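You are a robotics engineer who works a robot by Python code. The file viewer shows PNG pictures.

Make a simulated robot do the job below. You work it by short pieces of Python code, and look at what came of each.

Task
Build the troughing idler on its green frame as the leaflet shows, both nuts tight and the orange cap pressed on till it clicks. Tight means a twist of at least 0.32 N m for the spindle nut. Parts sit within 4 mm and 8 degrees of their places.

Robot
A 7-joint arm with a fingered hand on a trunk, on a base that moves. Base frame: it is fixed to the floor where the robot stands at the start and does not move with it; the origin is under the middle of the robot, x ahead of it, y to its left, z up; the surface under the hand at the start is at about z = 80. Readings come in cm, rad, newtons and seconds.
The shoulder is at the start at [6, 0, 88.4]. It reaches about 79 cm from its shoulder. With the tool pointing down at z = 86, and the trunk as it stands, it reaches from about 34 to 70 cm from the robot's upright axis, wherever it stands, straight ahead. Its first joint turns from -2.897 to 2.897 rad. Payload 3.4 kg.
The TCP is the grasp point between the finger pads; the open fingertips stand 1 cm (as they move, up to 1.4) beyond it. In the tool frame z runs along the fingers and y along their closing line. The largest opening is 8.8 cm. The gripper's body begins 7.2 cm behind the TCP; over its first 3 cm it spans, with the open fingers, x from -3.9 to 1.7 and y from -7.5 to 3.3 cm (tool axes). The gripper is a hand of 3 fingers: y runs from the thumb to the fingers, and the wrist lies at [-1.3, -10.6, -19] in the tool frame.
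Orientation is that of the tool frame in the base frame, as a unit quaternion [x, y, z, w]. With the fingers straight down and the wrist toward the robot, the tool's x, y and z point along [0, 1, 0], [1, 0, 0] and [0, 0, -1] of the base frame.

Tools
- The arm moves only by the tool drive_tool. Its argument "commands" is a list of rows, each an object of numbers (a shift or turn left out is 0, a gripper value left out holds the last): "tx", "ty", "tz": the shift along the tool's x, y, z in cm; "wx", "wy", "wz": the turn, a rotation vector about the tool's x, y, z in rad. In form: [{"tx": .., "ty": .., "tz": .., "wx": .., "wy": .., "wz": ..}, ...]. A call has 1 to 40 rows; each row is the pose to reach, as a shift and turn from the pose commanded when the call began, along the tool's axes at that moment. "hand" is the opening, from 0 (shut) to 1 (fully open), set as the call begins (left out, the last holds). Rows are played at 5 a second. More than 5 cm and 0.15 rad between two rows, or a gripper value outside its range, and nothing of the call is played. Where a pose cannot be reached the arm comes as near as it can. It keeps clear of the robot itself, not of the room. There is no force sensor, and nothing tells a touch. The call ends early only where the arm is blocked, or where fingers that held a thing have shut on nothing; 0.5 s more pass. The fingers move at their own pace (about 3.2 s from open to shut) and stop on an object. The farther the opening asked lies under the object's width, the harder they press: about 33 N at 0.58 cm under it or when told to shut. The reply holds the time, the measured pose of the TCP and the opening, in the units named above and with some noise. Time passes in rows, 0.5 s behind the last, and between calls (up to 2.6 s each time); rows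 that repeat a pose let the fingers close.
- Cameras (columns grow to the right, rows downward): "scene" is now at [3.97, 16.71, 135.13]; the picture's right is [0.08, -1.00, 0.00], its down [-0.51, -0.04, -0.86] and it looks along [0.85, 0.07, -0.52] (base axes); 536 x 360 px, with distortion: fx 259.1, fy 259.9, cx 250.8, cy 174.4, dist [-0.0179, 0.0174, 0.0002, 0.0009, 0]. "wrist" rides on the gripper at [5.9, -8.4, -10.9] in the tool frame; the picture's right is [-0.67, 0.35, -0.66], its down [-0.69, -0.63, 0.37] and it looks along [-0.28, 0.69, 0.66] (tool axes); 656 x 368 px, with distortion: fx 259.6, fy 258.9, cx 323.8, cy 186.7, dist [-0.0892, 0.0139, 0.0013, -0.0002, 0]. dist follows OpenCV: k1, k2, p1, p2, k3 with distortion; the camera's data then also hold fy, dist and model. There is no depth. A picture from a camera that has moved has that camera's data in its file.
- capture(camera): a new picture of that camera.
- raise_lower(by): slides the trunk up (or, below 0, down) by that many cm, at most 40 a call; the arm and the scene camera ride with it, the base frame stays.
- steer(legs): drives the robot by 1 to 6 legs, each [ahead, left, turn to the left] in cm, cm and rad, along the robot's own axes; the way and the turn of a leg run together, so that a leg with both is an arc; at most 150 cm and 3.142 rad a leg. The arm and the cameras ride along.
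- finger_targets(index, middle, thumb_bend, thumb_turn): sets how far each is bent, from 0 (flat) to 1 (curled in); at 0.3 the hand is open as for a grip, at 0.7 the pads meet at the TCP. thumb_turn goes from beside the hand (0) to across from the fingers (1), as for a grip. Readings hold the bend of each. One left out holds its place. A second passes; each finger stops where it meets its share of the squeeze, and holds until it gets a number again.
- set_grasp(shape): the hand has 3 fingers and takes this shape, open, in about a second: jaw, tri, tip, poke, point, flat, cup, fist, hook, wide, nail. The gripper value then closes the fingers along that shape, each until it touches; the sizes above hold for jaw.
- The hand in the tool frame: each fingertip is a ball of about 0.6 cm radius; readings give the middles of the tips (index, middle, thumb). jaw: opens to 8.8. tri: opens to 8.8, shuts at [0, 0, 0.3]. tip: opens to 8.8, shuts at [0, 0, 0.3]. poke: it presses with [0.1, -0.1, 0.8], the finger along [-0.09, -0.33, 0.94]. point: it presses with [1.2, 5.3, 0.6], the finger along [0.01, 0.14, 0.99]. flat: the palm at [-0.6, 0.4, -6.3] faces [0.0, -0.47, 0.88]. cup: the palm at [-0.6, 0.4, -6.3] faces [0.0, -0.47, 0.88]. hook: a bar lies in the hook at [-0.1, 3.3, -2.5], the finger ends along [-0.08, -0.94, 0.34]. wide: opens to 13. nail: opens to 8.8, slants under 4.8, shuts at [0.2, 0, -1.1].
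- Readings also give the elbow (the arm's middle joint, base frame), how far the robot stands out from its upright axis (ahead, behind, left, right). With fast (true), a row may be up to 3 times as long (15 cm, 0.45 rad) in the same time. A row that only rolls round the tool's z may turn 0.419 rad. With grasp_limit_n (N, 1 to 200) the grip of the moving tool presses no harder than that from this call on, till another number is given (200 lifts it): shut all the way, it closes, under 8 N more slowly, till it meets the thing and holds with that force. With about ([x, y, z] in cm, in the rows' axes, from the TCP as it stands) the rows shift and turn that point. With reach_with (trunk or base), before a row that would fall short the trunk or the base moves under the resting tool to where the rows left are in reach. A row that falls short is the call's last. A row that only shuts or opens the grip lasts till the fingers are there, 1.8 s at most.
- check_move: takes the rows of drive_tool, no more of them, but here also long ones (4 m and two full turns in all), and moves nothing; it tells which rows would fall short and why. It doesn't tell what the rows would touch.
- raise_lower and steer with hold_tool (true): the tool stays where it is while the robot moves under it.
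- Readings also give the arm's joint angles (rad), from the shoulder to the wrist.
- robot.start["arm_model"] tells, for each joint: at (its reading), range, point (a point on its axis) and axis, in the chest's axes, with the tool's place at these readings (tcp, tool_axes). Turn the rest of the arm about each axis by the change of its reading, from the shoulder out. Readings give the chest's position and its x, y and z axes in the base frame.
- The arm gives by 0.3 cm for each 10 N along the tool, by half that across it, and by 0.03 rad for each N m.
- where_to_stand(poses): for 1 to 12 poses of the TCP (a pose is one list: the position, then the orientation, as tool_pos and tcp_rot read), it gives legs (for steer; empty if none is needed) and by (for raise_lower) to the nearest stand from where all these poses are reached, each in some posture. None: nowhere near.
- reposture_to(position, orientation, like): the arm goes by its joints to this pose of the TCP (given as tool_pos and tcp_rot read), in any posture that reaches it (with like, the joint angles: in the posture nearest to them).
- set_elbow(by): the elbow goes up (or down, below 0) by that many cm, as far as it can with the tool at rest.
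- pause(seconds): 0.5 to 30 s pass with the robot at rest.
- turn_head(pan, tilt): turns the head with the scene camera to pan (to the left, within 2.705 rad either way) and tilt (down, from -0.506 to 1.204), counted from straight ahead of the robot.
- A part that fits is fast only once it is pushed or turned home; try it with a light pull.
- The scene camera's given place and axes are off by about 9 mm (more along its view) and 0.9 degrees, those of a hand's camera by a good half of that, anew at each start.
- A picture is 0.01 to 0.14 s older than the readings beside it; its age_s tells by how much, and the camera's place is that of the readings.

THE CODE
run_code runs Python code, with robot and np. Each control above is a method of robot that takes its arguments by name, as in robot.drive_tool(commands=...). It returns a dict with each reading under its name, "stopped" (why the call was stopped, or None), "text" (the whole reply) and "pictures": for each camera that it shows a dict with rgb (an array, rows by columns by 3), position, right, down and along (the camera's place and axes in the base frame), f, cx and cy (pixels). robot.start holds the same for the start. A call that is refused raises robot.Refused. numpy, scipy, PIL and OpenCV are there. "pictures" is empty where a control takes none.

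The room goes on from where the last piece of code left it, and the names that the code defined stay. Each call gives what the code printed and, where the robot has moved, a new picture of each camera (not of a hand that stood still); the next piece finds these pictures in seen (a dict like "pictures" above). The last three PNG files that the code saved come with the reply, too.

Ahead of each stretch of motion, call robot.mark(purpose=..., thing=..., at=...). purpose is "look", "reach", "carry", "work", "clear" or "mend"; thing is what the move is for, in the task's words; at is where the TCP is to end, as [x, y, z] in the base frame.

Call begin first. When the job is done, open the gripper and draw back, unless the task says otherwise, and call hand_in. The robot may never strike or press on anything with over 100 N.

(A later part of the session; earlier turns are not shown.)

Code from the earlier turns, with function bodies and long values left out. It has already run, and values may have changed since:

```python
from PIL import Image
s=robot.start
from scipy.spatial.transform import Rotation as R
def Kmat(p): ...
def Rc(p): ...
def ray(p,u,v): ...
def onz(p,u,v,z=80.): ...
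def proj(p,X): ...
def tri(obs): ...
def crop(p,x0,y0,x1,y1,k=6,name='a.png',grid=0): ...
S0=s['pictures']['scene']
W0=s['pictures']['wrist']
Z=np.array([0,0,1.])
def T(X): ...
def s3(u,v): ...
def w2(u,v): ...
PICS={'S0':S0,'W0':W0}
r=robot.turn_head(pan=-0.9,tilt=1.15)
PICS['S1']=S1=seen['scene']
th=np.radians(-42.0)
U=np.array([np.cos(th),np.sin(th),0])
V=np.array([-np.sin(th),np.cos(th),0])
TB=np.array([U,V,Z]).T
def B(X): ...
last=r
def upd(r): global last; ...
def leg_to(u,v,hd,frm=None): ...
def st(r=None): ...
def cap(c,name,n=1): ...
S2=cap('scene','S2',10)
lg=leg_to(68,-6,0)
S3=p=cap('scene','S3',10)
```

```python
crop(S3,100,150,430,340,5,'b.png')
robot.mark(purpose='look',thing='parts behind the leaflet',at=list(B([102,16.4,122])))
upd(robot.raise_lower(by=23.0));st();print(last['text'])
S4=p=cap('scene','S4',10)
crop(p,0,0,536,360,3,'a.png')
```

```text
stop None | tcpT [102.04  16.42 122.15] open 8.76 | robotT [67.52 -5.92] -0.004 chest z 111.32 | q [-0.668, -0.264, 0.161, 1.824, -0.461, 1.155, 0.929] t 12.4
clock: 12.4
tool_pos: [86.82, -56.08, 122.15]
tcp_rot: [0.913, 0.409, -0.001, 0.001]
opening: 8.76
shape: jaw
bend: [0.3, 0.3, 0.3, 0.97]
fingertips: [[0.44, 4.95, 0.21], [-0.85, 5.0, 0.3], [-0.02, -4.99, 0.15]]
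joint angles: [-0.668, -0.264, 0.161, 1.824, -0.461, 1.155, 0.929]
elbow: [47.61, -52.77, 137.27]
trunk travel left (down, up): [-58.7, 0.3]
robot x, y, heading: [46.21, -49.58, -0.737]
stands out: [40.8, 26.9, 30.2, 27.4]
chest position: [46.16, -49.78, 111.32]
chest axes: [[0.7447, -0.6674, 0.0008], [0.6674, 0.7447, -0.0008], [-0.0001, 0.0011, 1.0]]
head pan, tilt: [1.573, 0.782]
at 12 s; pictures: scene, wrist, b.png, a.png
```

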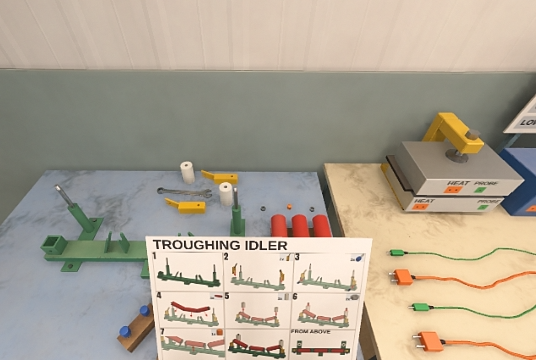

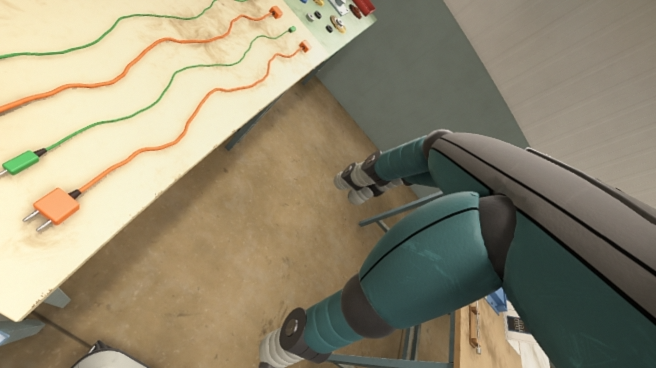

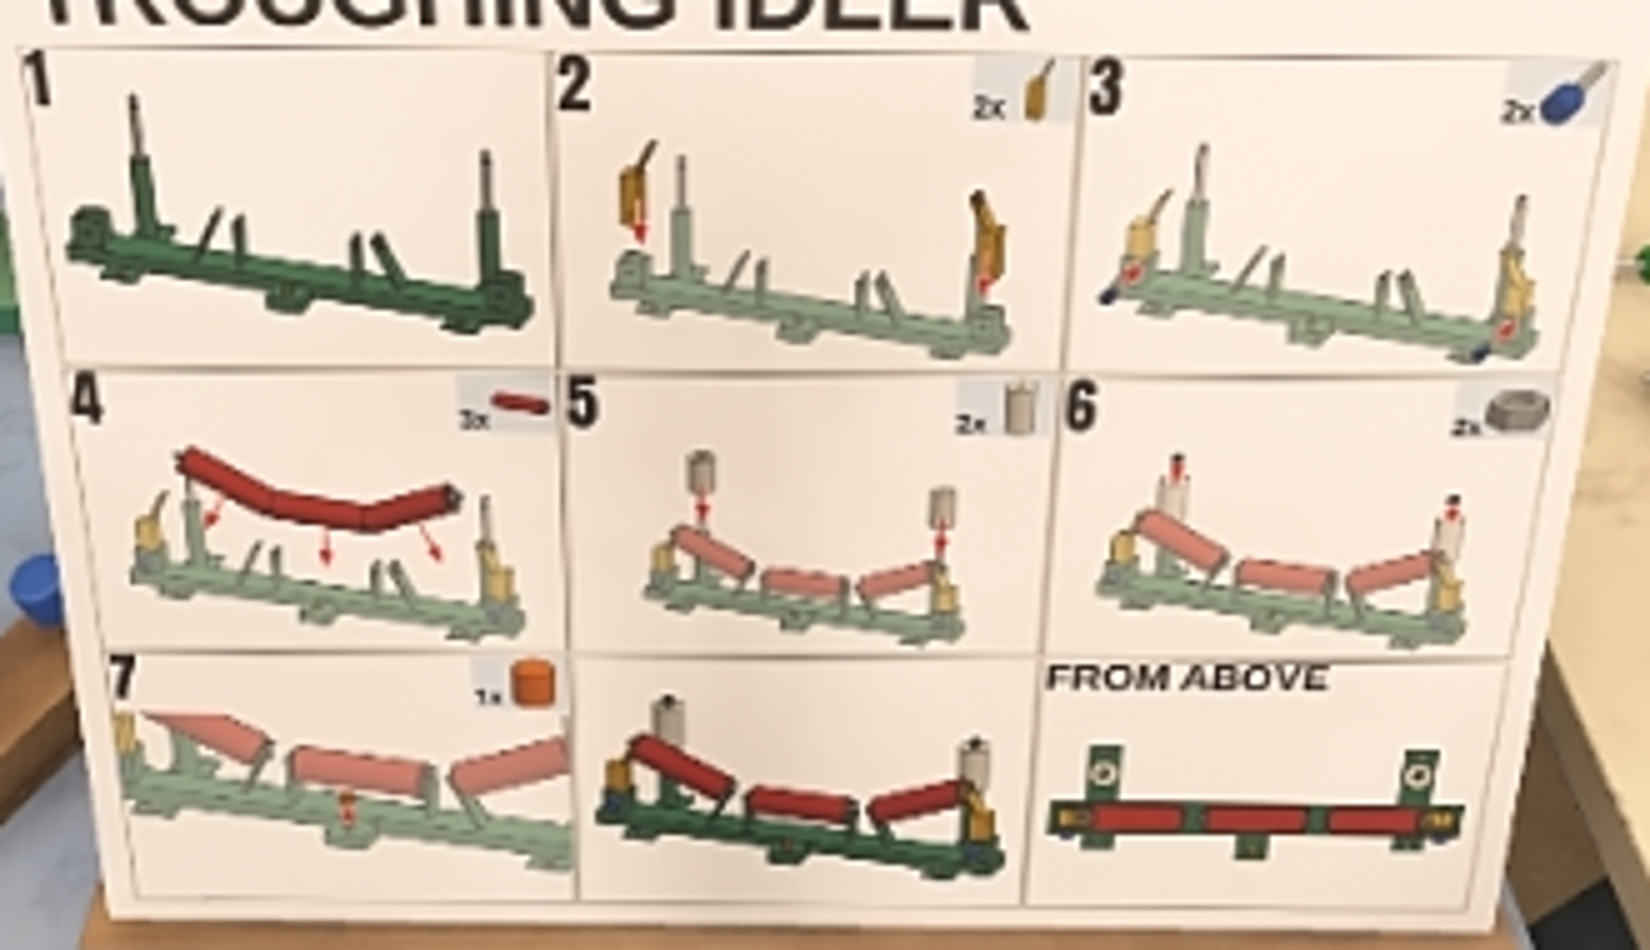

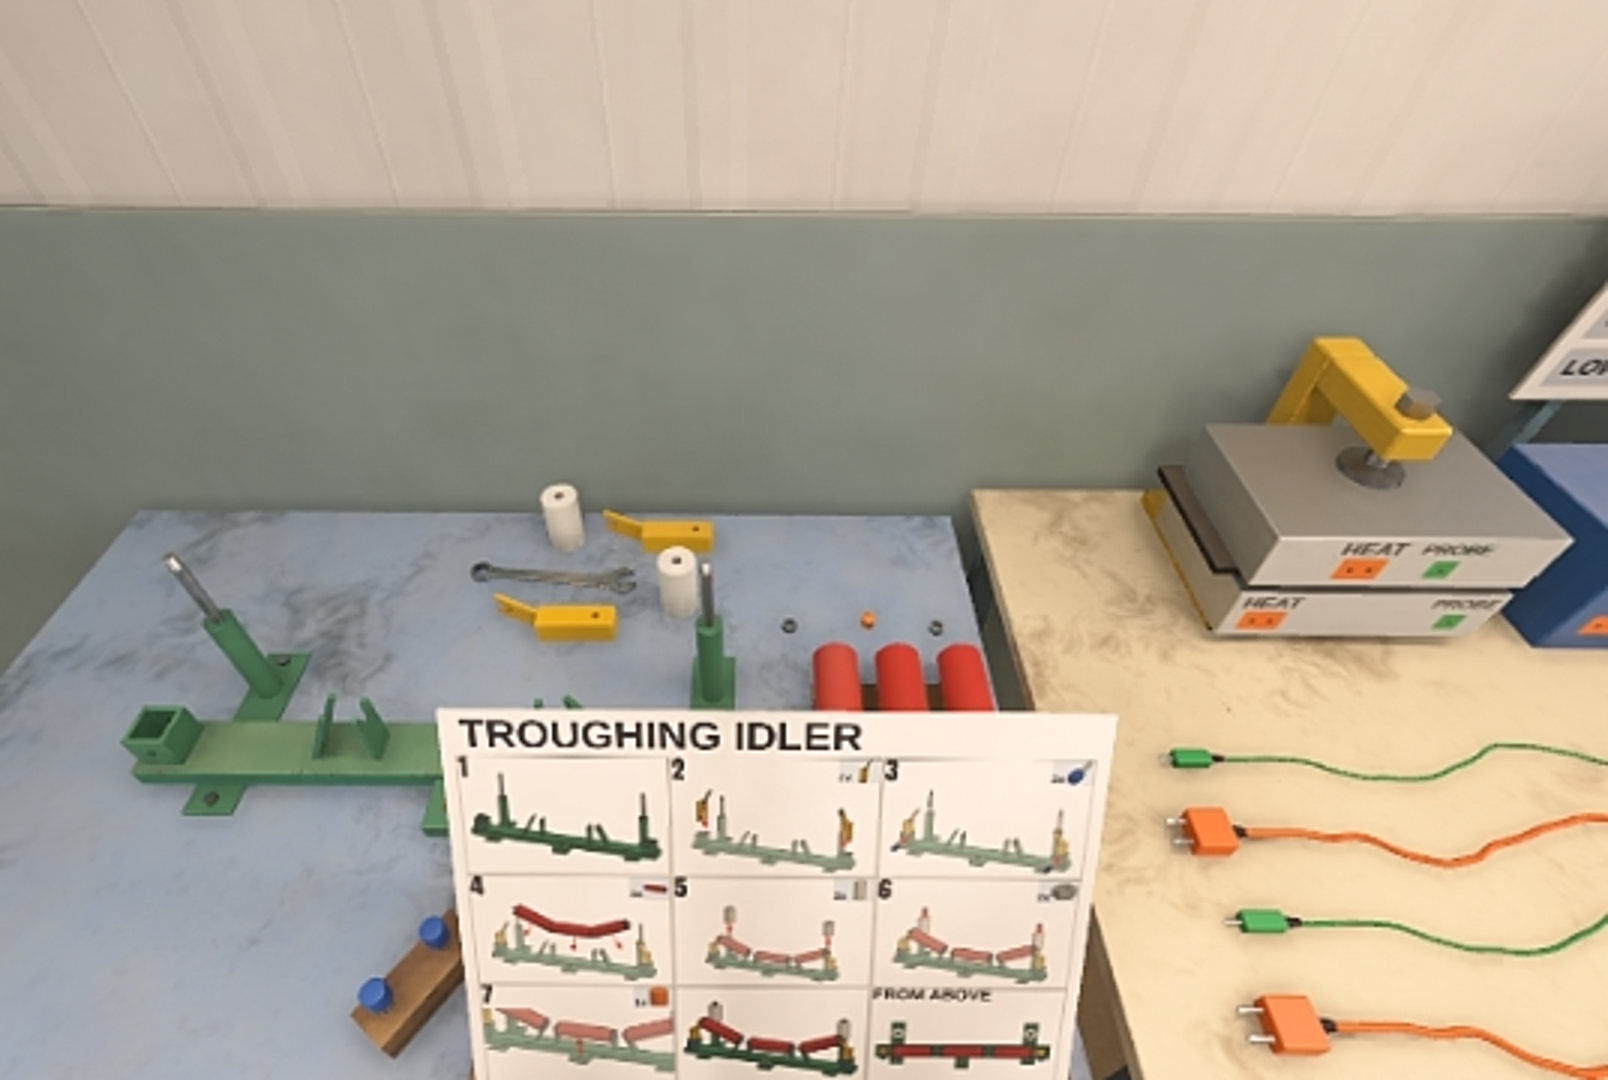

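```python
crop(S4,30,150,200,280,8,'a.png',grid=10)
crop(S4,170,150,380,260,7,'b.png',grid=10)
crop(W0,30,0,260,170,6,'c.png',grid=10)
```

```text
at 12 s; pictures: a.png, b.png, c.png
```

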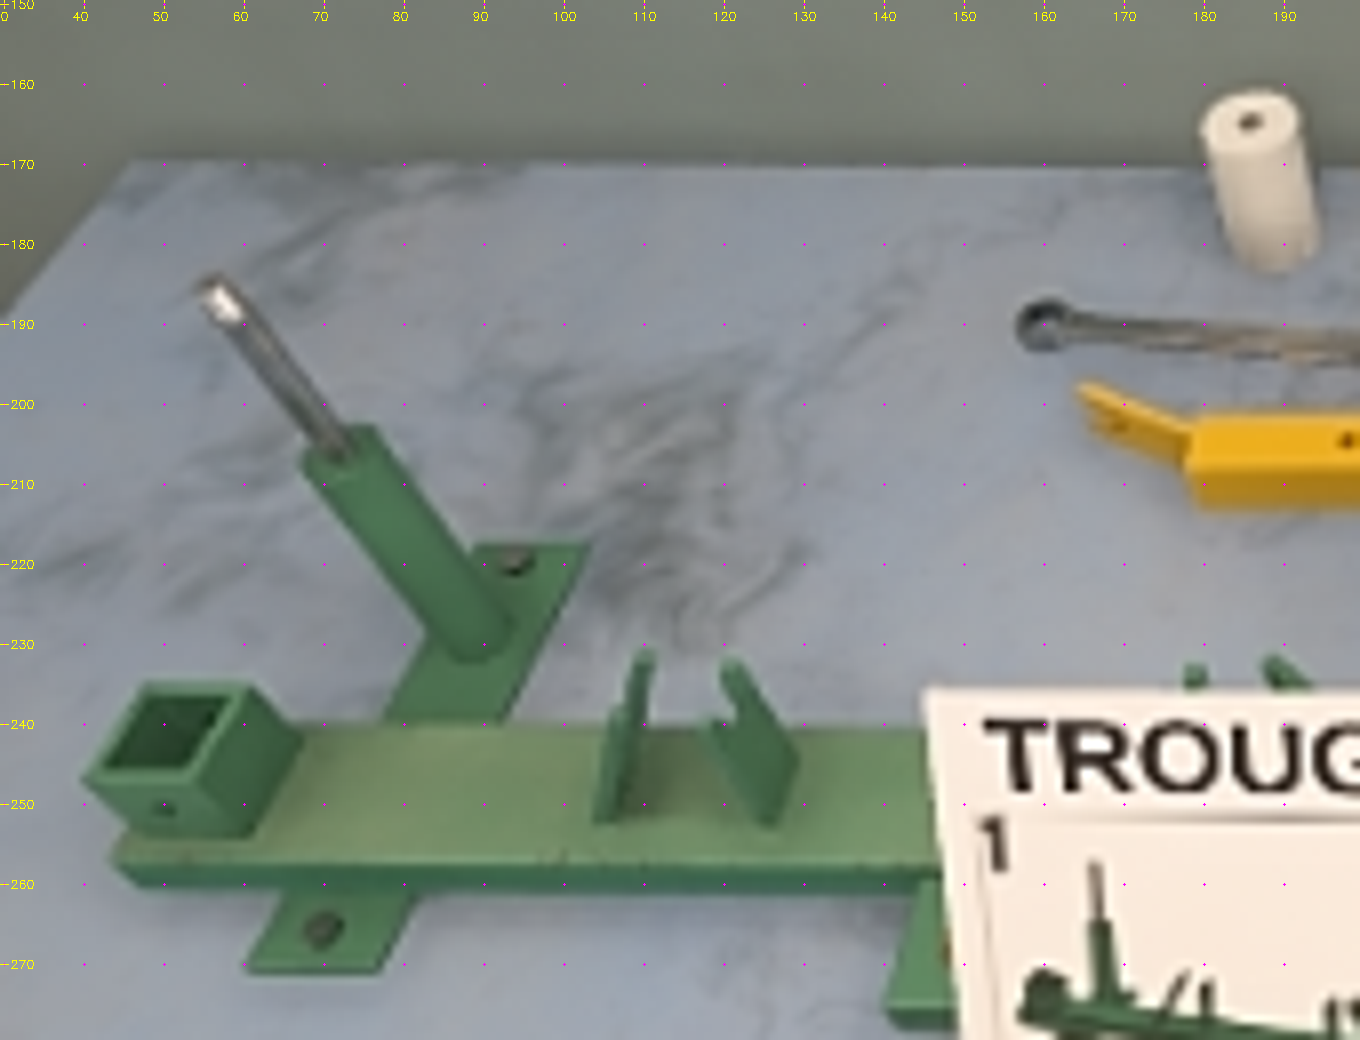

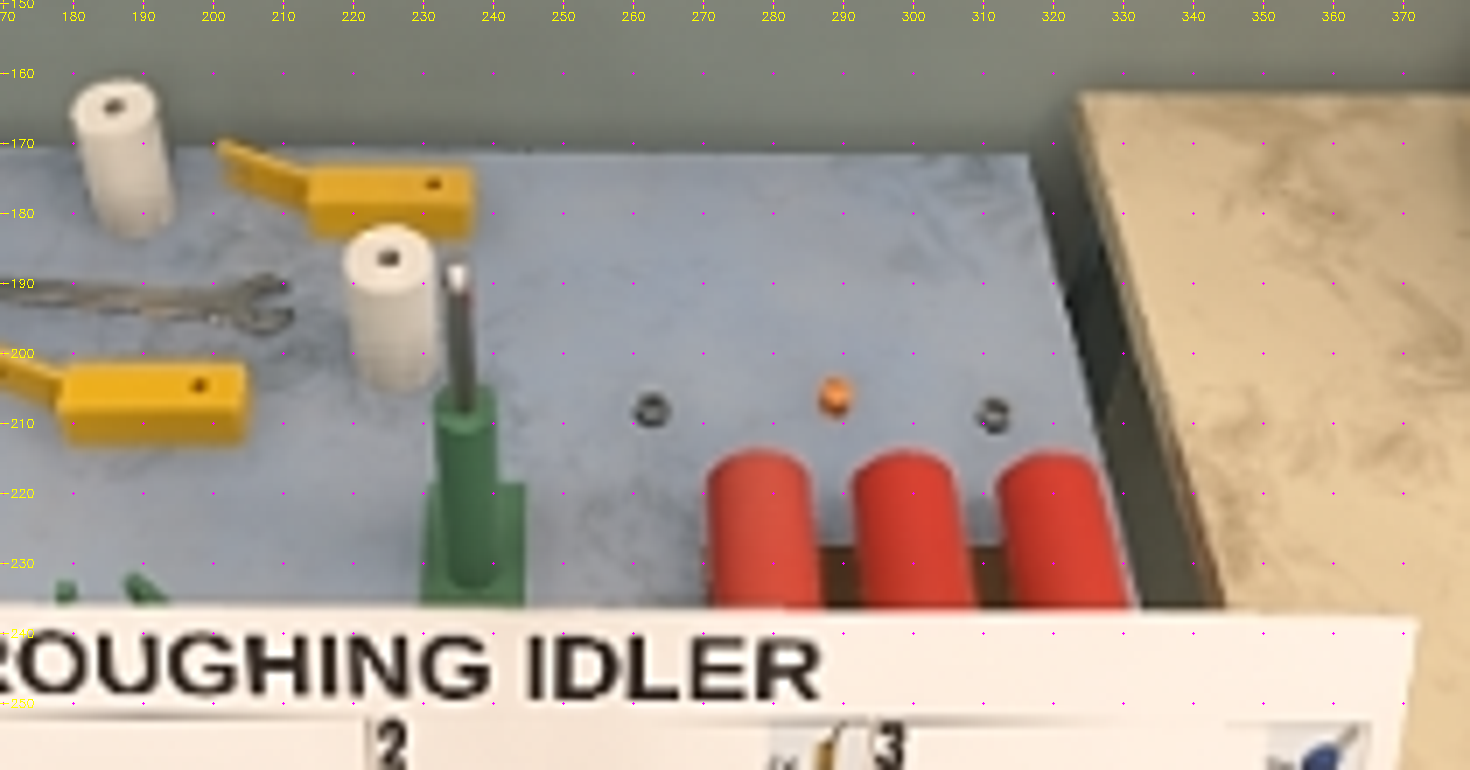

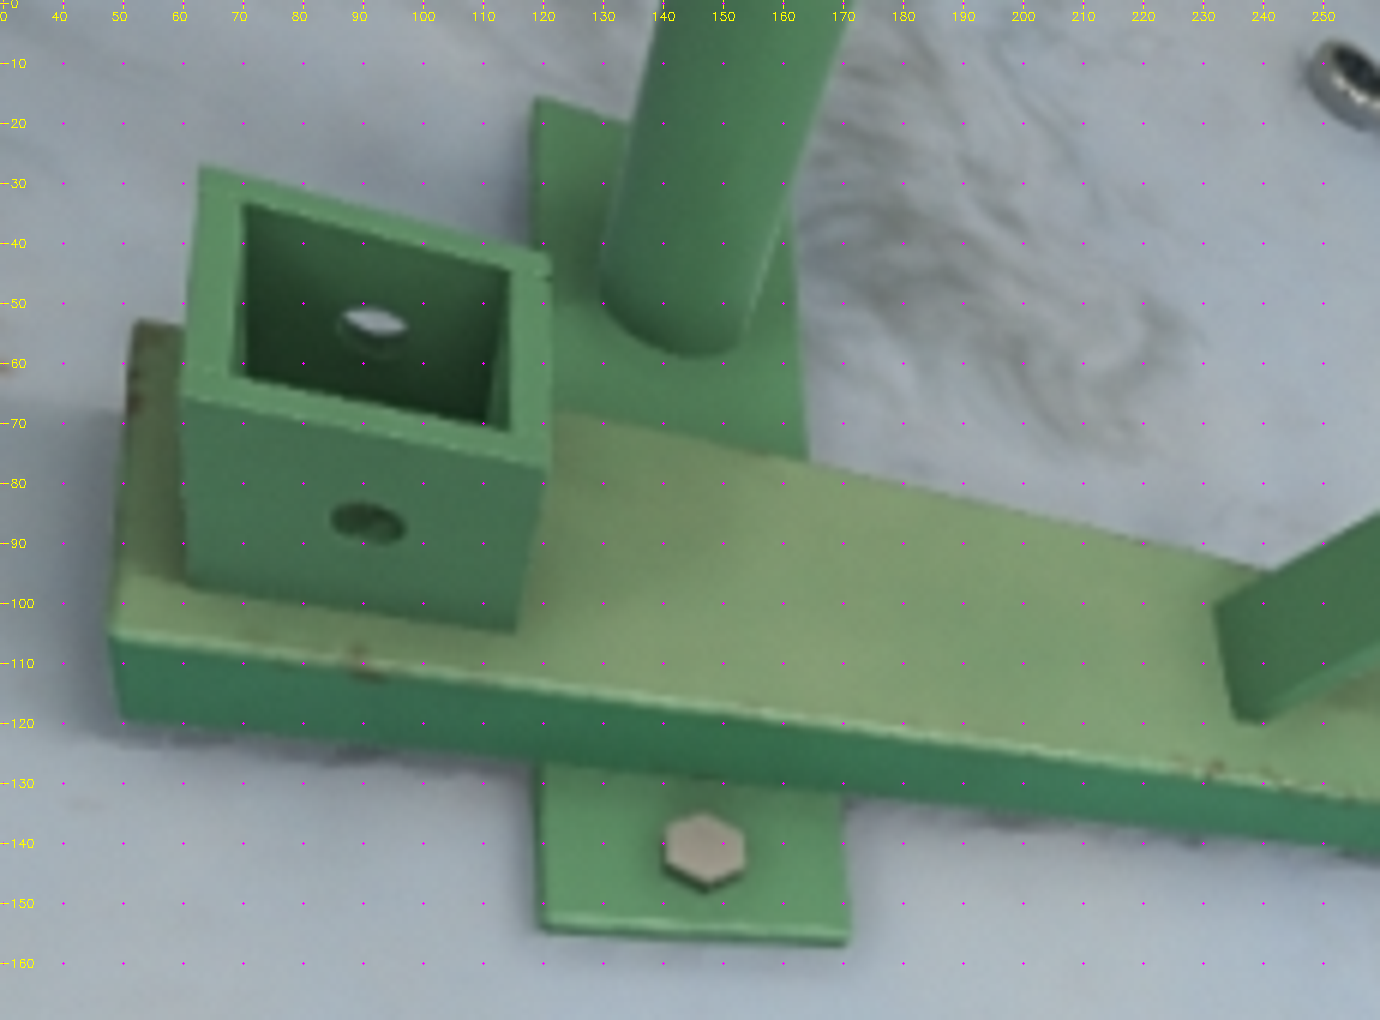

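```python
crop(W0,240,0,470,190,6,'d.png',grid=10)
crop(S0,180,120,345,230,9,'e.png',grid=10)
crop(S0,120,175,230,310,8,'f.png',grid=10)
```

```text
at 12 s; pictures: d.png, e.png, f.png
```

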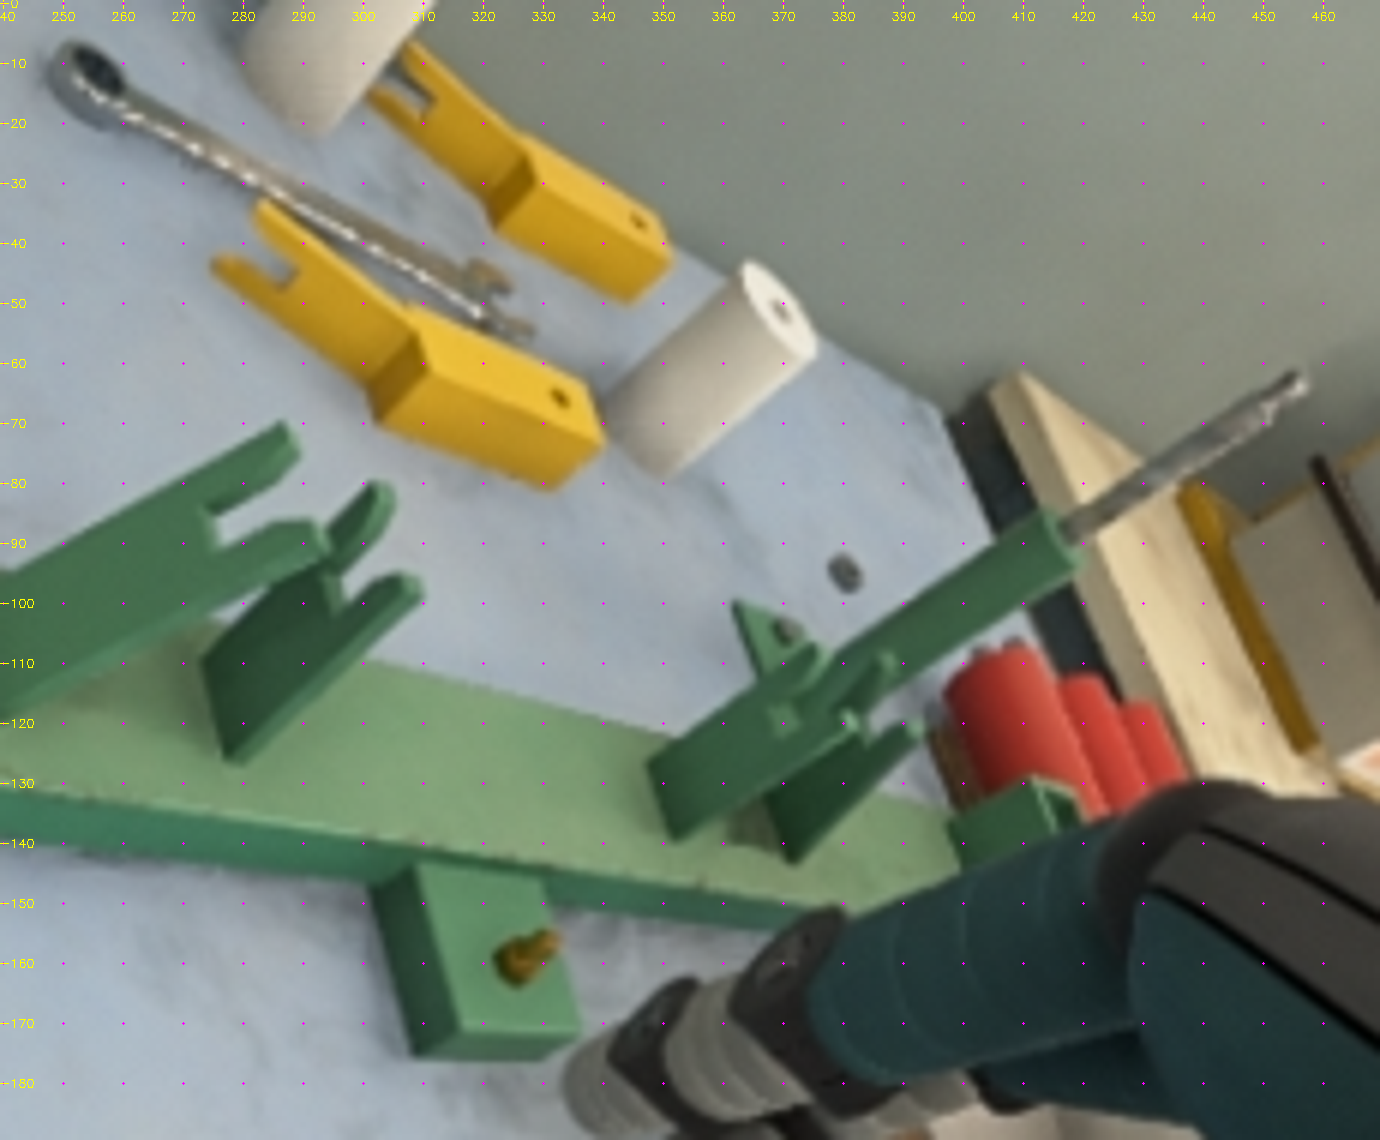

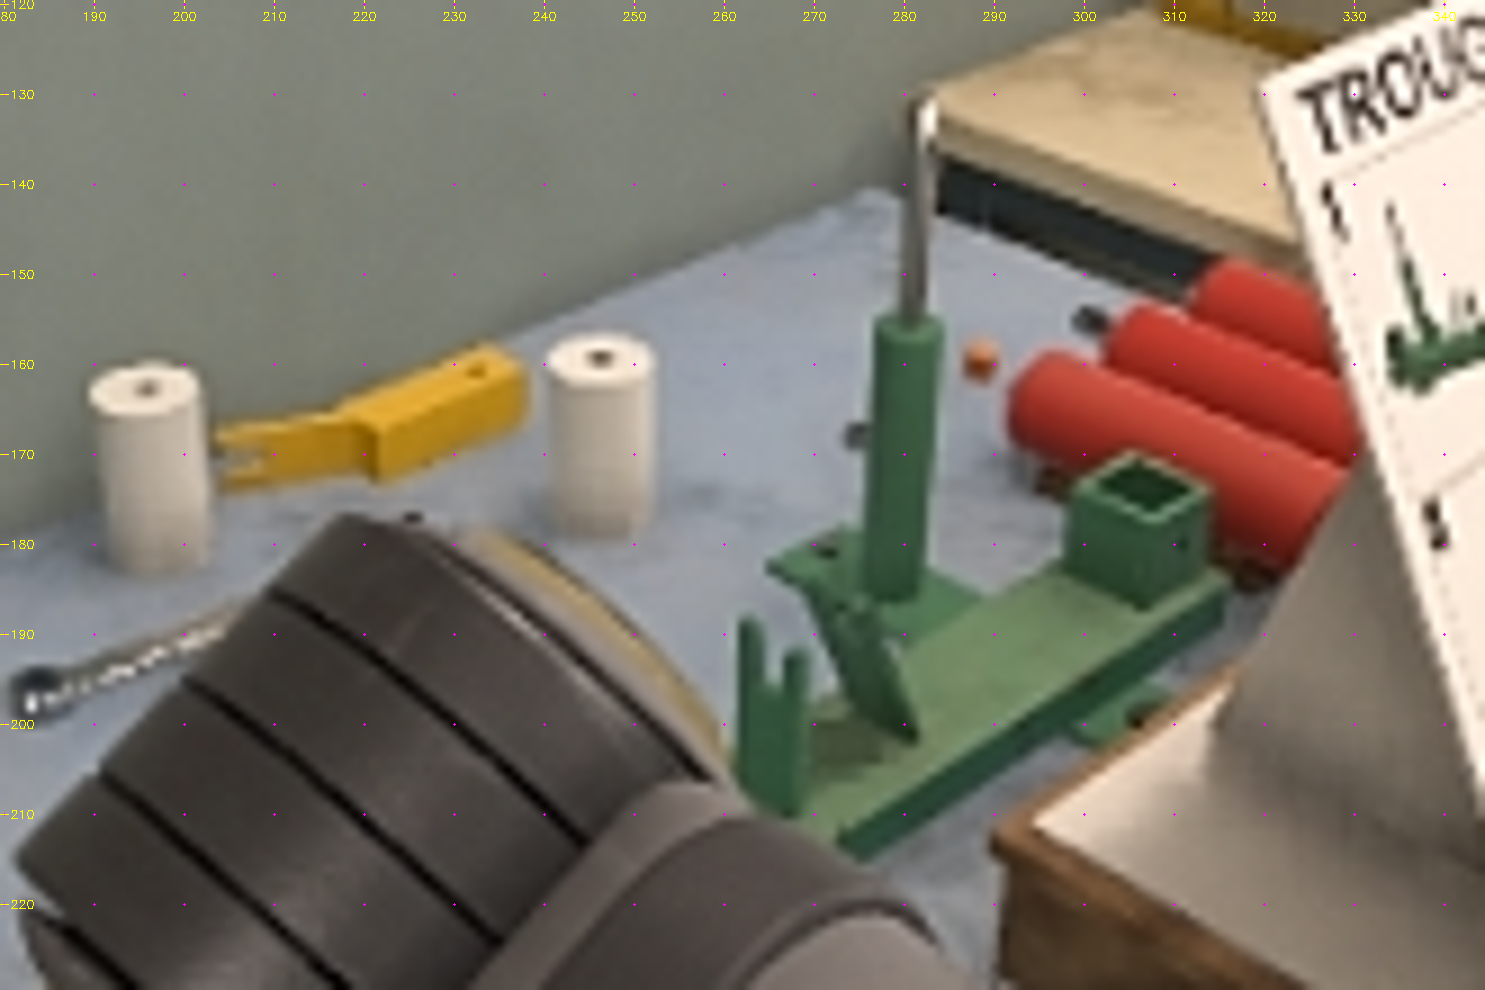

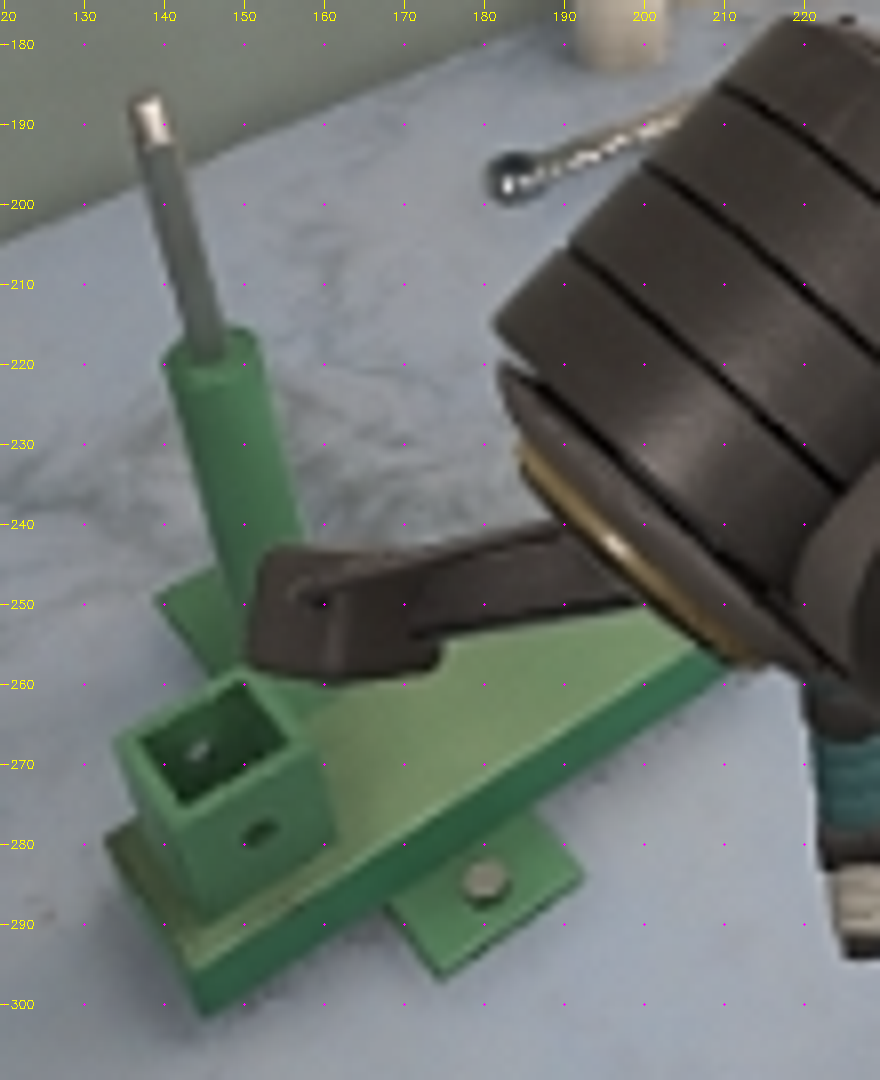

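```python
from scipy.optimize import least_squares
OBS={}
def add(pic,x0,y0,k,**pts):
    for n,(X,Y) in pts.items(): OBS[(pic,n)]=np.array([x0+X/k-.5,y0+Y/k-.5])
add('S2',135,100,6,spL=(221,70),spR=(1590,75),wh1=(918,69),wh2=(1266,190),y1h=(1069,324),y2h=(1221,156),sLBL=(89,492),sLBR=(188,492),sLFL=(62,570),sLFR=(167,571),sLh=(127,601),bLF=(261,718),fLFL=(198,757),fLFR=(323,757),beamFL=(63,657),fLBR=(388,418),fRBL=(1314,420),bRB=(1377,430),nip=(895,705),blkL=(832,775),blkR=(960,775),ring=(733,245),lTL=(1543,188),risBL=(1168,734))
add('S4',30,150,8,spL=(208,283),wh1=(1250,122),sLBL=(143,682),sLBR=(251,682),sLFL=(81,779),sLFR=(194,779),sLh=(165,809),bLF=(322,928),fLFL=(243,971),fLFR=(379,972),beamFL=(109,860),fLBR=(590,543),bLB=(514,560),blkL=(885,1007),ring=(1043,320),lTL=(923,688),tBL=(133,160))
add('S4',170,150,7,wh2=(389,258),y1h=(199,385),y2h=(433,184),spR=(456,264),nut1=(652,408),cap=(835,392),nut2=(994,413),tBR=(1028,154),lTR=(1418,620))
add('W0',30,0,6,sLBL=(200,165),sLBR=(549,256),sLFL=(182,392),sLFR=(551,468),sLh=(368,523),bLF=(705,847),fLFL=(541,922),fLFR=(850,935),beamFL=(108,630),beamBL=(134,319),fLBL=(535,96))
add('W0',240,0,6,ring=(96,70),y1h=(560,398),y2h=(639,221),wh2=(781,310),spR=(1300,380),nut1=(847,571),tBR=(940,410),nip=(553,938),blkL=(460,1030),blkR=(581,1030),fRBL=(734,601),bRB=(789,629))
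add('S0',180,120,9,wh1=(147,388),wh2=(600,358),y2h=(476,371),spR=(923,100),cap=(981,350),nut2=(1092,316),tBR=(873,188),fRBL=(766,566),bRB=(826,548),risBL=(990,836),lTL=(1258,88),ring=(38,683))
add('S0',120,175,8,spL=(146,98),sLBL=(114,738),sLFL=(176,821),sLFR=(306,743),sLh=(260,833),bLF=(485,878),fLFL=(443,978),fLFR=(584,875),beamFL=(194,974),beamBL=(104,839),fLBL=(153,599))
add('S3',0,0,3,wh1=(522,337),wh2=(661,399),spR=(695,344),lTL=(279,404),lTR=(1304,411),lBL=(366,1000),lBR=(1197,1009),bLF=(70,662),bLB=(182,517),fLFL=(31,682),fLFR=(96,683),tBR=(988,377),pin1=(236,873))
add('S2',0,0,3,pin1=(889,861),pin2=(932,787),lBL=(1098,981),tBL=(338,371))
add('S4',0,0,3,pin1=(373,992),pin2=(432,929))
add('S0',0,0,3,lTR=(1182,293),lBR=(1252,552),lBL=(1070,740))
def pcam(p,Xc):
    x=Xc[...,0]/Xc[...,2];y=Xc[...,1]/Xc[...,2];k1,k2,p1,p2,k3=p['dist'];r2=x*x+y*y;d=1+k1*r2+k2*r2*r2
    return np.stack([p['f']*(x*d+2*p1*x*y+p2*(r2+2*x*x))+p['cx'],p['fy']*(y*d+p1*(r2+2*y*y)+2*p2*x*y)+p['cy']],-1)
def orth(M):
    u,_,vt=np.linalg.svd(M);return u@vt
def rawpose(n): p=PICS[n]; return T(p['position']),orth(TB.T@Rc(p))
def rv(w): return R.from_rotvec(w).as_matrix()
def pose(n,m,d):
    c,Rm=rawpose(n); return c+Rm@m[:3]+d[:3], rv(d[3:])@Rm@rv(m[3:])
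def BA(sp=0.15,sr=0.003):
    pics=sorted({k[0] for k in OBS}); names=sorted({k[1] for k in OBS}); names=[n for n in names if sum(k[1]==n for k in OBS)>1]
    X0=np.array([T(tri([(PICS[k[0]],*v) for k,v in OBS.items() if k[1]==n])[0]) for n in names])
    idx={p:[(names.index(k[1]),v) for k,v in OBS.items() if k[0]==p and k[1] in names] for p in pics}
    def f(x,det=False):
        ms=x[:6];mw=x[6:12];D=x[12:12+6*len(pics)].reshape(-1,6);X=x[12+6*len(pics):].reshape(-1,3);res=[]
        for i,p in enumerate(pics):
            c,Rm=pose(p,ms if p[0]=='S' else mw,D[i]);ii=[a for a,b in idx[p]]
            e=pcam(PICS[p],(X[ii]-c)@Rm)-np.array([b for a,b in idx[p]]);res.append(e.ravel()/0.3)
            if det: print(p,'rms',np.sqrt((e**2).mean()).round(2),D[i][:3],np.degrees(D[i][3:]),[(names[a],e[j].round(1).tolist()) for j,a in enumerate(ii) if np.abs(e[j]).max()>0.7])
        res+= [ms[:3]/[.45,.45,.8],ms[3:]/.01,mw[:3]/[.25,.25,.45],mw[3:]/.006,(D[:,:3]/sp).ravel(),(D[:,3:]/sr).ravel()]
        return np.concatenate(res)
    o=least_squares(f,np.r_[np.zeros(12+6*len(pics)),X0.ravel()],loss='soft_l1',f_scale=2.5,x_scale='jac');f(o.x,True)
    x=o.x;print('scene',x[:3],np.degrees(x[3:6]),'wrist',x[6:9],np.degrees(x[9:12]))
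    return x[:6],x[6:12],dict(zip(pics,x[12:12+6*len(pics)].reshape(-1,6))),dict(zip(names,x[12+6*len(pics):].reshape(-1,3)))
MS,MW,DP,PT=BA()
for n,X in PT.items(): print(n,X)
```

```text
S0 rms 0.32 [-0.01 -0.08  0.15] [-0.05 -0.    0.02] [('sLFL', [-0.1, 0.9]), ('sLFR', [1.5, 0.2])]
S2 rms 0.16 [-0.09 -0.01 -0.14] [ 0.01  0.03 -0.02] []
S3 rms 0.17 [0.03 0.07 0.04] [-0.03 -0.02 -0.  ] []
S4 rms 0.18 [-0.02 -0.01 -0.02] [ 0.07 -0.02 -0.  ] [('spR', [0.2, -0.8])]
W0 rms 0.13 [ 0.08  0.03 -0.02] [-0.01 -0.02 -0.05] []
scene [-0.21 -0.37 -0.25] [ 0.22  0.25 -0.33] wrist [ 0.09 -0.06  0.95] [-0.14  0.14  0.09]
bLB [ 6.63 71.92 81.32]
bLF [ 6.81 54.99 81.5 ]
bRB [57.09 71.85 81.57]
beamBL [-1.23 62.44 83.44]
beamFL [-1.22 56.72 83.27]
blkL [29.49 51.58 82.64]
blkR [34.34 51.71 82.59]
cap [75.38 78.27 82.27]
fLBL [ 4.35 73.47 80.64]
fLBR [ 9.3  73.11 80.93]
fLFL [ 4.34 53.57 80.89]
fLFR [ 9.29 53.68 80.78]
fRBL [54.6  73.11 80.97]
lBL [41.9  29.97 88.36]
lBR [84.2  29.87 88.23]
lTL [ 41.77  45.04 114.28]
lTR [ 83.86  44.86 114.53]
nip [31.81 53.43 84.67]
nut1 [65.92 77.88 81.19]
nut2 [83.65 77.54 81.61]
pin1 [31.99 36.32 87.87]
pin2 [35.24 40.87 87.89]
ring [26.33 86.04 81.66]
risBL [40.92 50.14 87.41]
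sLBL [-0.32 61.61 87.69]
sLBR [ 3.81 61.54 87.77]
sLFL [-0.28 57.56 87.69]
sLFR [ 3.84 57.54 87.65]
sLh [ 1.76 57.51 85.7 ]
spL [  6.76  68.02 103.1 ]
spR [ 57.01  68.09 103.1 ]
tBL [-26.18  98.56  79.77]
tBR [89.3  97.67 80.77]
wh1 [36.38 92.34 88.8 ]
wh2 [52.37 81.34 88.74]
y1h [42.75 77.1  83.62]
y2h [53.85 91.74 83.67]
at 12 s; pictures: none, as the robot has not moved
```

```python
AM=s['arm_model'];QA=np.array(AM['at']);QR=np.array(AM['range']);AP=np.array(AM['point']);AX=np.array(AM['axis']);AX/=np.linalg.norm(AX,axis=1)[:,None]
ATCP=np.array(AM['tcp']);AR=orth(np.array(AM['tool_axes']).T)
def rod(a,t):
    K=np.array([[0,-a[2],a[1]],[a[2],0,-a[0]],[-a[1],a[0],0]]);return np.eye(3)+np.sin(t)*K+(1-np.cos(t))*K@K
def fk(q):
    Rm=np.eye(3);t=np.zeros(3);P=[];A=[]
    for i in range(7):
        P.append(Rm@AP[i]+t);A.append(Rm@AX[i])
        Ri=rod(AX[i],q[i]-QA[i]);t=Rm@(AP[i]-Ri@AP[i])+t;Rm=Rm@Ri
    return Rm@ATCP+t,Rm@AR,np.array(P),np.array(A)
p_,R_,P_,A_=fk(np.zeros(7));print(p_,R_,P_,A_,sep='\n')
print('j7 axis in tool',R_.T@A_[6],'wrist',R_.T@(P_[5]-p_),'j7pt',R_.T@(P_[6]-p_))
def Rzy(z,y):
    z=np.array(z,float);z/=np.linalg.norm(z);y=np.array(y,float);y=y-z*(y@z);y/=np.linalg.norm(y);return np.array([np.cross(y,z),y,z]).T
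def bpose(p,Rm): return [float(a) for a in B(p)]+[float(a) for a in R.from_matrix(TB@Rm).as_quat()]
Rd=Rzy([0,0,-1],[0,1,0])
for pp in ([50,91.7,82],[36.4,92.3,86],[83.6,77.5,81],[39,77,82],[2,59,92]):
    r=robot.where_to_stand(poses=[bpose(pp,Rd)]);print(pp,r['text'])
W4=cap('wrist','W4',8)
a=crop(PICS['W2'],40,320,180,368,8,None,10);b=crop(W4,40,320,180,368,8,None,10)
Image.fromarray(np.vstack([a,b])).save('a.png')
```

```text
[ 9.09  1.13 78.66]
[[-0.  -0.8  0.6]
 [ 1.  -0.  -0. ]
 [ 0.   0.6  0.8]]
[[  6.05  -0.06 -15.32]
 [  6.06  -0.07   0.03]
 [  6.07  -0.08   7.85]
 [  9.51  -0.09  26.07]
 [  6.1   -0.1   36.01]
 [  6.1   -0.12  57.13]
 [  6.11  -0.12  64.13]]
[[-0.  0. -1.]
 [-0.  1.  0.]
 [ 0. -0.  1.]
 [-0.  1.  0.]
 [ 0. -0.  1.]
 [ 0.  1.  0.]
 [ 0. -0.  1.]]
j7 axis in tool [0.  0.6 0.8] wrist [ -1.27 -10.59 -18.99] j7pt [ -1.27  -6.37 -13.39]
[50, 91.7, 82] legs: None
by: None
[36.4, 92.3, 86] legs: [[-52.5, 37.5, 0.0], [0.0, 0.0, 1.571]]
by: 0.0
[83.6, 77.5, 81] legs: [[-15.0, 30.0, 0.0], [0.0, 0.0, 1.571]]
by: -30.0
[39, 77, 82] legs: [[-15.0, 30.0, 0.0], [0.0, 0.0, 1.571]]
by: -30.0
[2, 59, 92] legs: [[-52.5, 15.0, 0.0]]
by: 0.0
at 12 s; pictures: scene, wrist, a.png
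```

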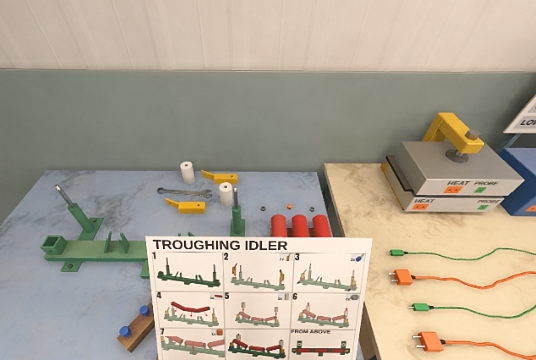

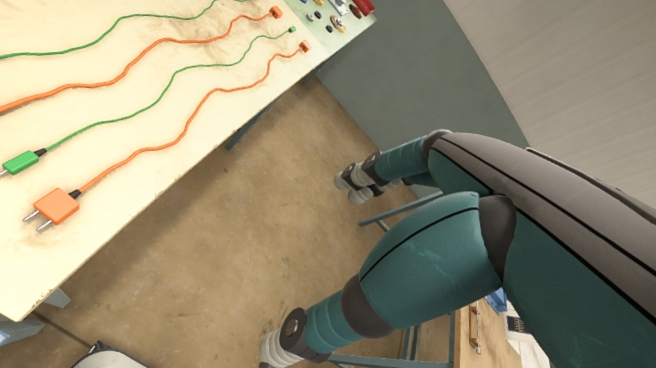

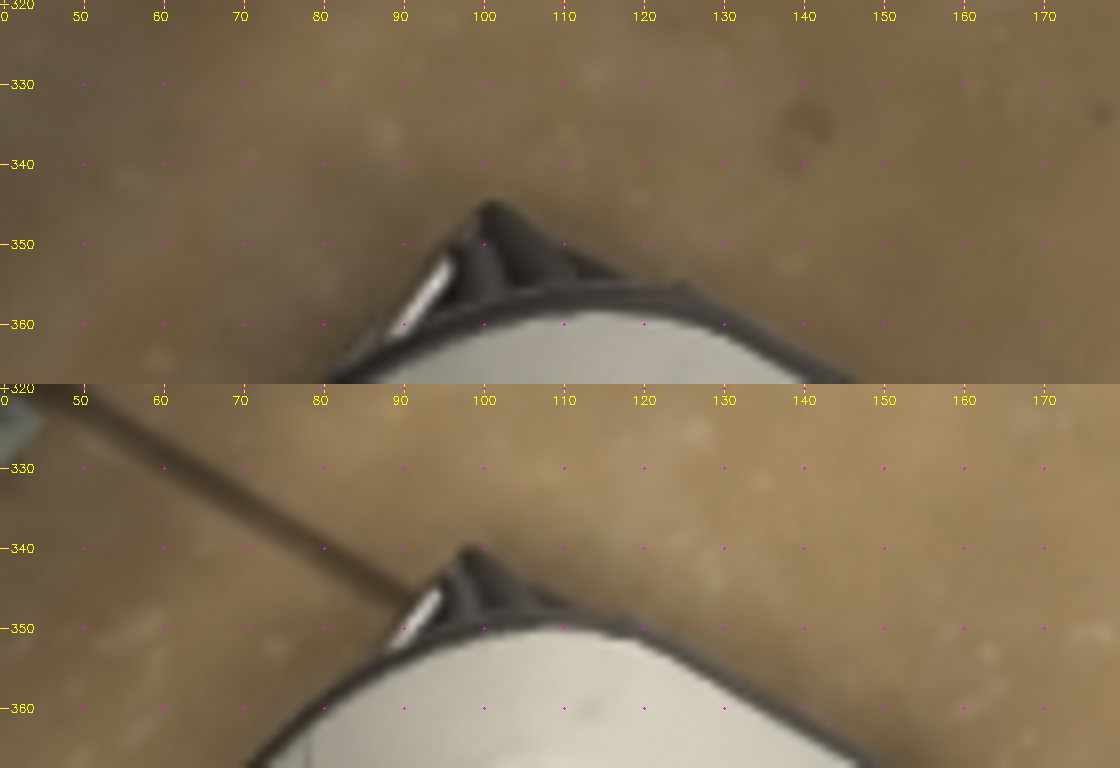

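```python
def rel(p,rr):
    x,y,h=rr;Rz=rv([0,0,-h]);q=dict(p);q['position']=Rz@(np.array(p['position'])-[x,y,0])
    for k in('right','down','along'):q[k]=Rz@p[k]
    return q
w4=rel(W4,[46.16,-49.78,-0.7307]);w2_=dict(w4);w2_['position']=w4['position']-[0,0,23.0]
print(w4['position'])
print(tri([(w2_,101,344.5),(w4,98,339.5)]))
print(tri([(w2_,113,358.3),(w4,109,350)]))
for z in (10,15,20,25,30,35): print(z,onz(w2_,142,367,z),onz(w4,146,366.5,z),onz(w4,128,355,z),'|',onz(w2_,87,367,z),onz(w4,74,367,z),onz(w4,88,356,z))
for n,(u,v) in dict(FL=(158,261),BR=(338,238),car1=(330,257),car2=(304,296),car3=(370,240),car4=(325,312)).items():
    print(n,[onz(S1,u,v,z) for z in (66,70,73)])
for n,(u,v) in dict(rail1=(514,187),rail2=(462,317),mid=(492,247)).items():
    print(n,[onz(S1,u,v,z) for z in (100,105,110)])
crop(S1,140,150,440,360,5,'a.png',20)
```

```text
[ 26.12  28.29 132.92]
(array([22.72, 21.39, 16.74]), [array([-0.3,  0.2]), array([ 0.3, -0.1])])
(array([21.63, 16.4 , 14.59]), [array([ 0.5, -0.3]), array([-0.4,  0.3])])
10 [22.93  7.75 10.  ] [22.91  1.94 10.  ] [23.11  9.63 10.  ] | [16.93 19.82 10.  ] [13.26 21.02 10.  ] [17.35 19.94 10.  ]
15 [23.09  8.78 15.  ] [23.04  3.01 15.  ] [23.23 10.39 15.  ] | [17.39 20.24 15.  ] [13.78 21.32 15.  ] [17.71 20.28 15.  ]
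20 [23.25  9.8  20.  ] [23.17  4.08 20.  ] [23.36 11.15 20.  ] | [17.85 20.67 20.  ] [14.3  21.61 20.  ] [18.06 20.62 20.  ]
25 [23.41 10.83 25.  ] [23.3   5.15 25.  ] [23.48 11.91 25.  ] | [18.31 21.09 25.  ] [14.83 21.91 25.  ] [18.42 20.96 25.  ]
30 [23.57 11.86 30.  ] [23.43  6.23 30.  ] [23.6  12.67 30.  ] | [18.77 21.52 30.  ] [15.35 22.2  30.  ] [18.78 21.3  30.  ]
35 [23.73 12.89 35.  ] [23.56  7.3  35.  ] [23.72 13.43 35.  ] | [19.23 21.94 35.  ] [15.87 22.5  35.  ] [19.13 21.64 35.  ]
FL [array([19.1, 19.4, 66. ]), array([17.77, 18.86, 70.  ]), array([16.78, 18.46, 73.  ])]
BR [array([-11.45, -11.62,  66.  ]), array([-10.87, -10.22,  70.  ]), array([-10.43,  -9.16,  73.  ])]
car1 [array([-12.24,  -6.58,  66.  ]), array([-11.61,  -5.49,  70.  ]), array([-11.13,  -4.68,  73.  ])]
car2 [array([-12.05,   4.24,  66.  ]), array([-11.43,   4.65,  70.  ]), array([-10.96,   4.96,  73.  ])]
car3 [array([-17.83, -16.04,  66.  ]), array([-16.84, -14.36,  70.  ]), array([-16.1, -13.1,  73. ])]
car4 [array([-17.42,   4.04,  66.  ]), array([-16.46,   4.47,  70.  ]), array([-15.74,   4.79,  73.  ])]
rail1 [array([-20.3, -18.6, 100. ]), array([-17.25, -13.69, 105.  ]), array([-14.21,  -8.78, 110.  ])]
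rail2 [array([-20.35,  -0.63, 100.  ]), array([-17.29,   1.28, 105.  ]), array([-14.24,   3.19, 110.  ])]
mid [array([-20.52,  -9.57, 100.  ]), array([-17.44,  -6.16, 105.  ]), array([-14.36,  -2.76, 110.  ])]
at 12 s; pictures: a.png
```

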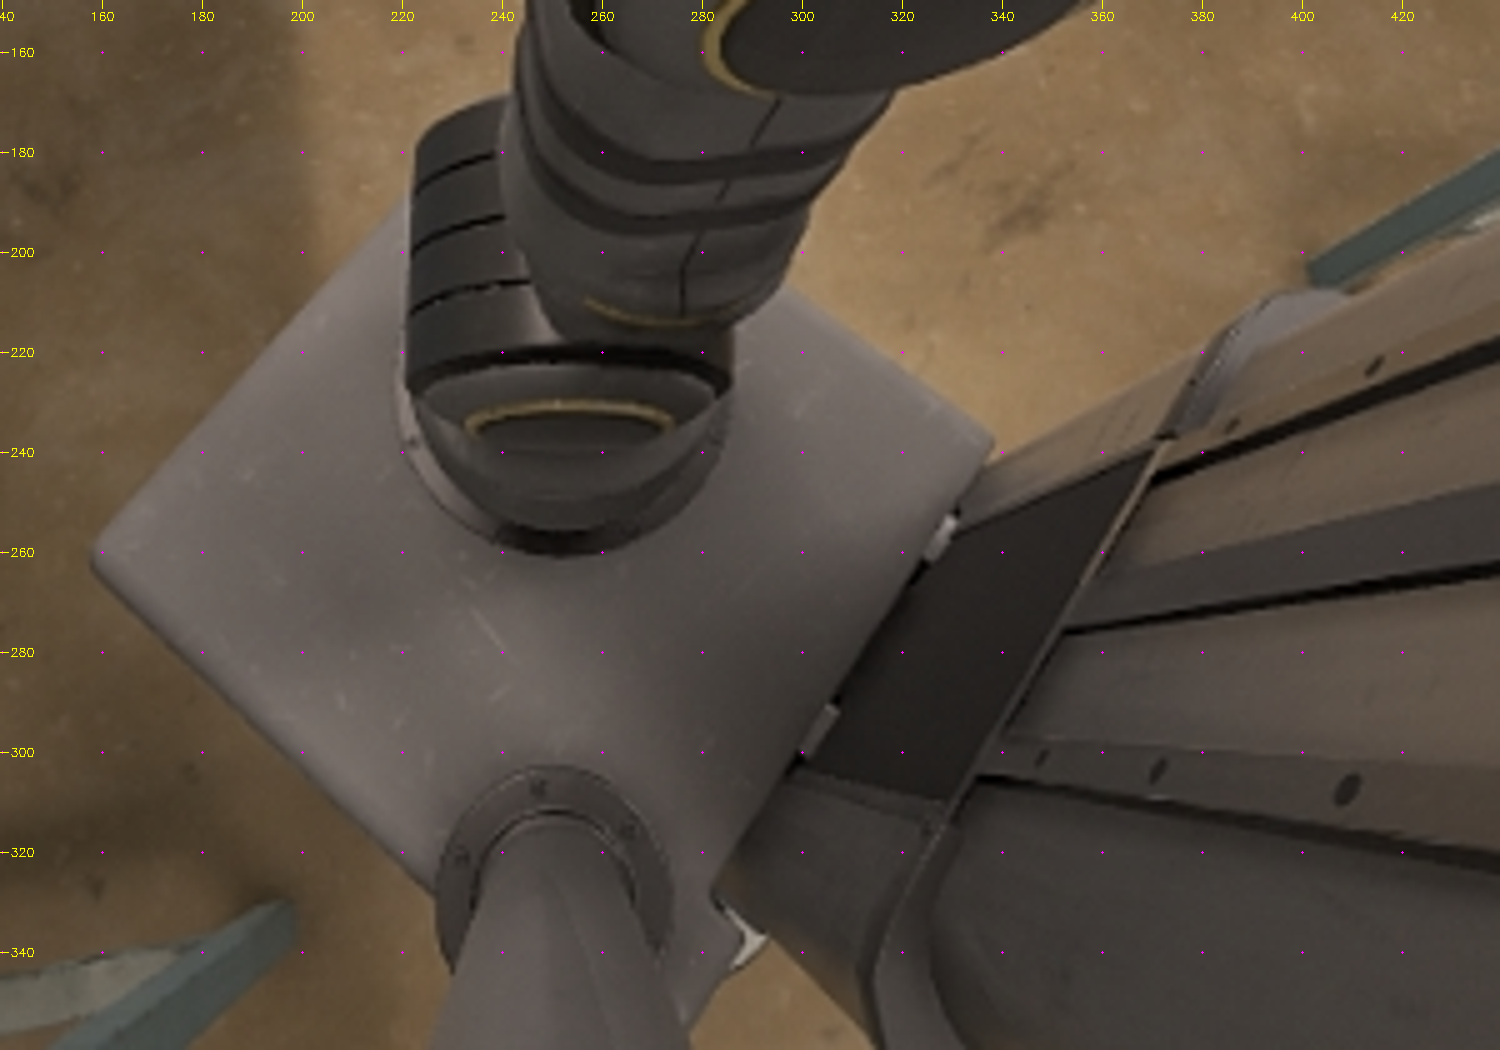

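```python
def toolT(r=None):
    r=r or last; return T(r['tool_pos']),TB.T@R.from_quat(r['tcp_rot']).as_matrix()
def chestT(r=None):
    r=r or last; return T(r['chest position']),TB.T@orth(np.array(r['chest axes']).T)
def rows_from(poses,p0,R0):
    out=[]
    for p,Rm in poses:
        t=R0.T@(np.array(p)-p0);w=R.from_matrix(R0.T@Rm).as_rotvec()
        out.append(dict(tx=float(t[0]),ty=float(t[1]),tz=float(t[2]),wx=float(w[0]),wy=float(w[1]),wz=float(w[2])))
    return out
p0,R0=toolT();c0,C0=chestT();q0=np.array(last['joint angles'])
p_,R_,_,_=fk(q0);print(c0+C0@p_-p0,np.degrees(R.from_matrix(C0@R_@R0.T).as_rotvec()))
qs=[[-0.3,0.4,0,1.5,0,0.8,0.4],[0,1.0,0,1.2,0,0.8,0],[0,1.6,0,1.2,0,1.0,0],[0,1.9,0,1.2,0,1.5,0]]
ps=[(c0+C0@fk(q)[0],C0@fk(q)[1]) for q in qs]
for q in qs: print(fk(q)[0],fk(q)[1][:,2])
r=robot.check_move(commands=rows_from(ps,p0,R0));print(r['text']);print(r.keys())
```

```text
[ 0.04 -0.11 -0.09] [ 0.18  0.04 -0.05]
[54.07 17.22 -4.56] [-0.22  0.18 -0.96]
[ 57.04   1.21 -26.07] [-0.48  0.   -0.88]
[ 30.07   1.23 -47.51] [-0.96  0.   -0.26]
[ 12.55   1.23 -41.99] [-0.86 -0.    0.51]
every row is in reach
fingertips at the last pose, as now bent (base frame): [[54.7, -55.1, 65.3], [53.7, -56.0, 65.2], [58.2, -58.9, 73.7]]
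dict_keys(['stopped', 'text', 'every row is in reach', 'fingertips at the last pose, as now bent (base frame)', 'pictures'])
at 12 s; pictures: scene, wrist
```

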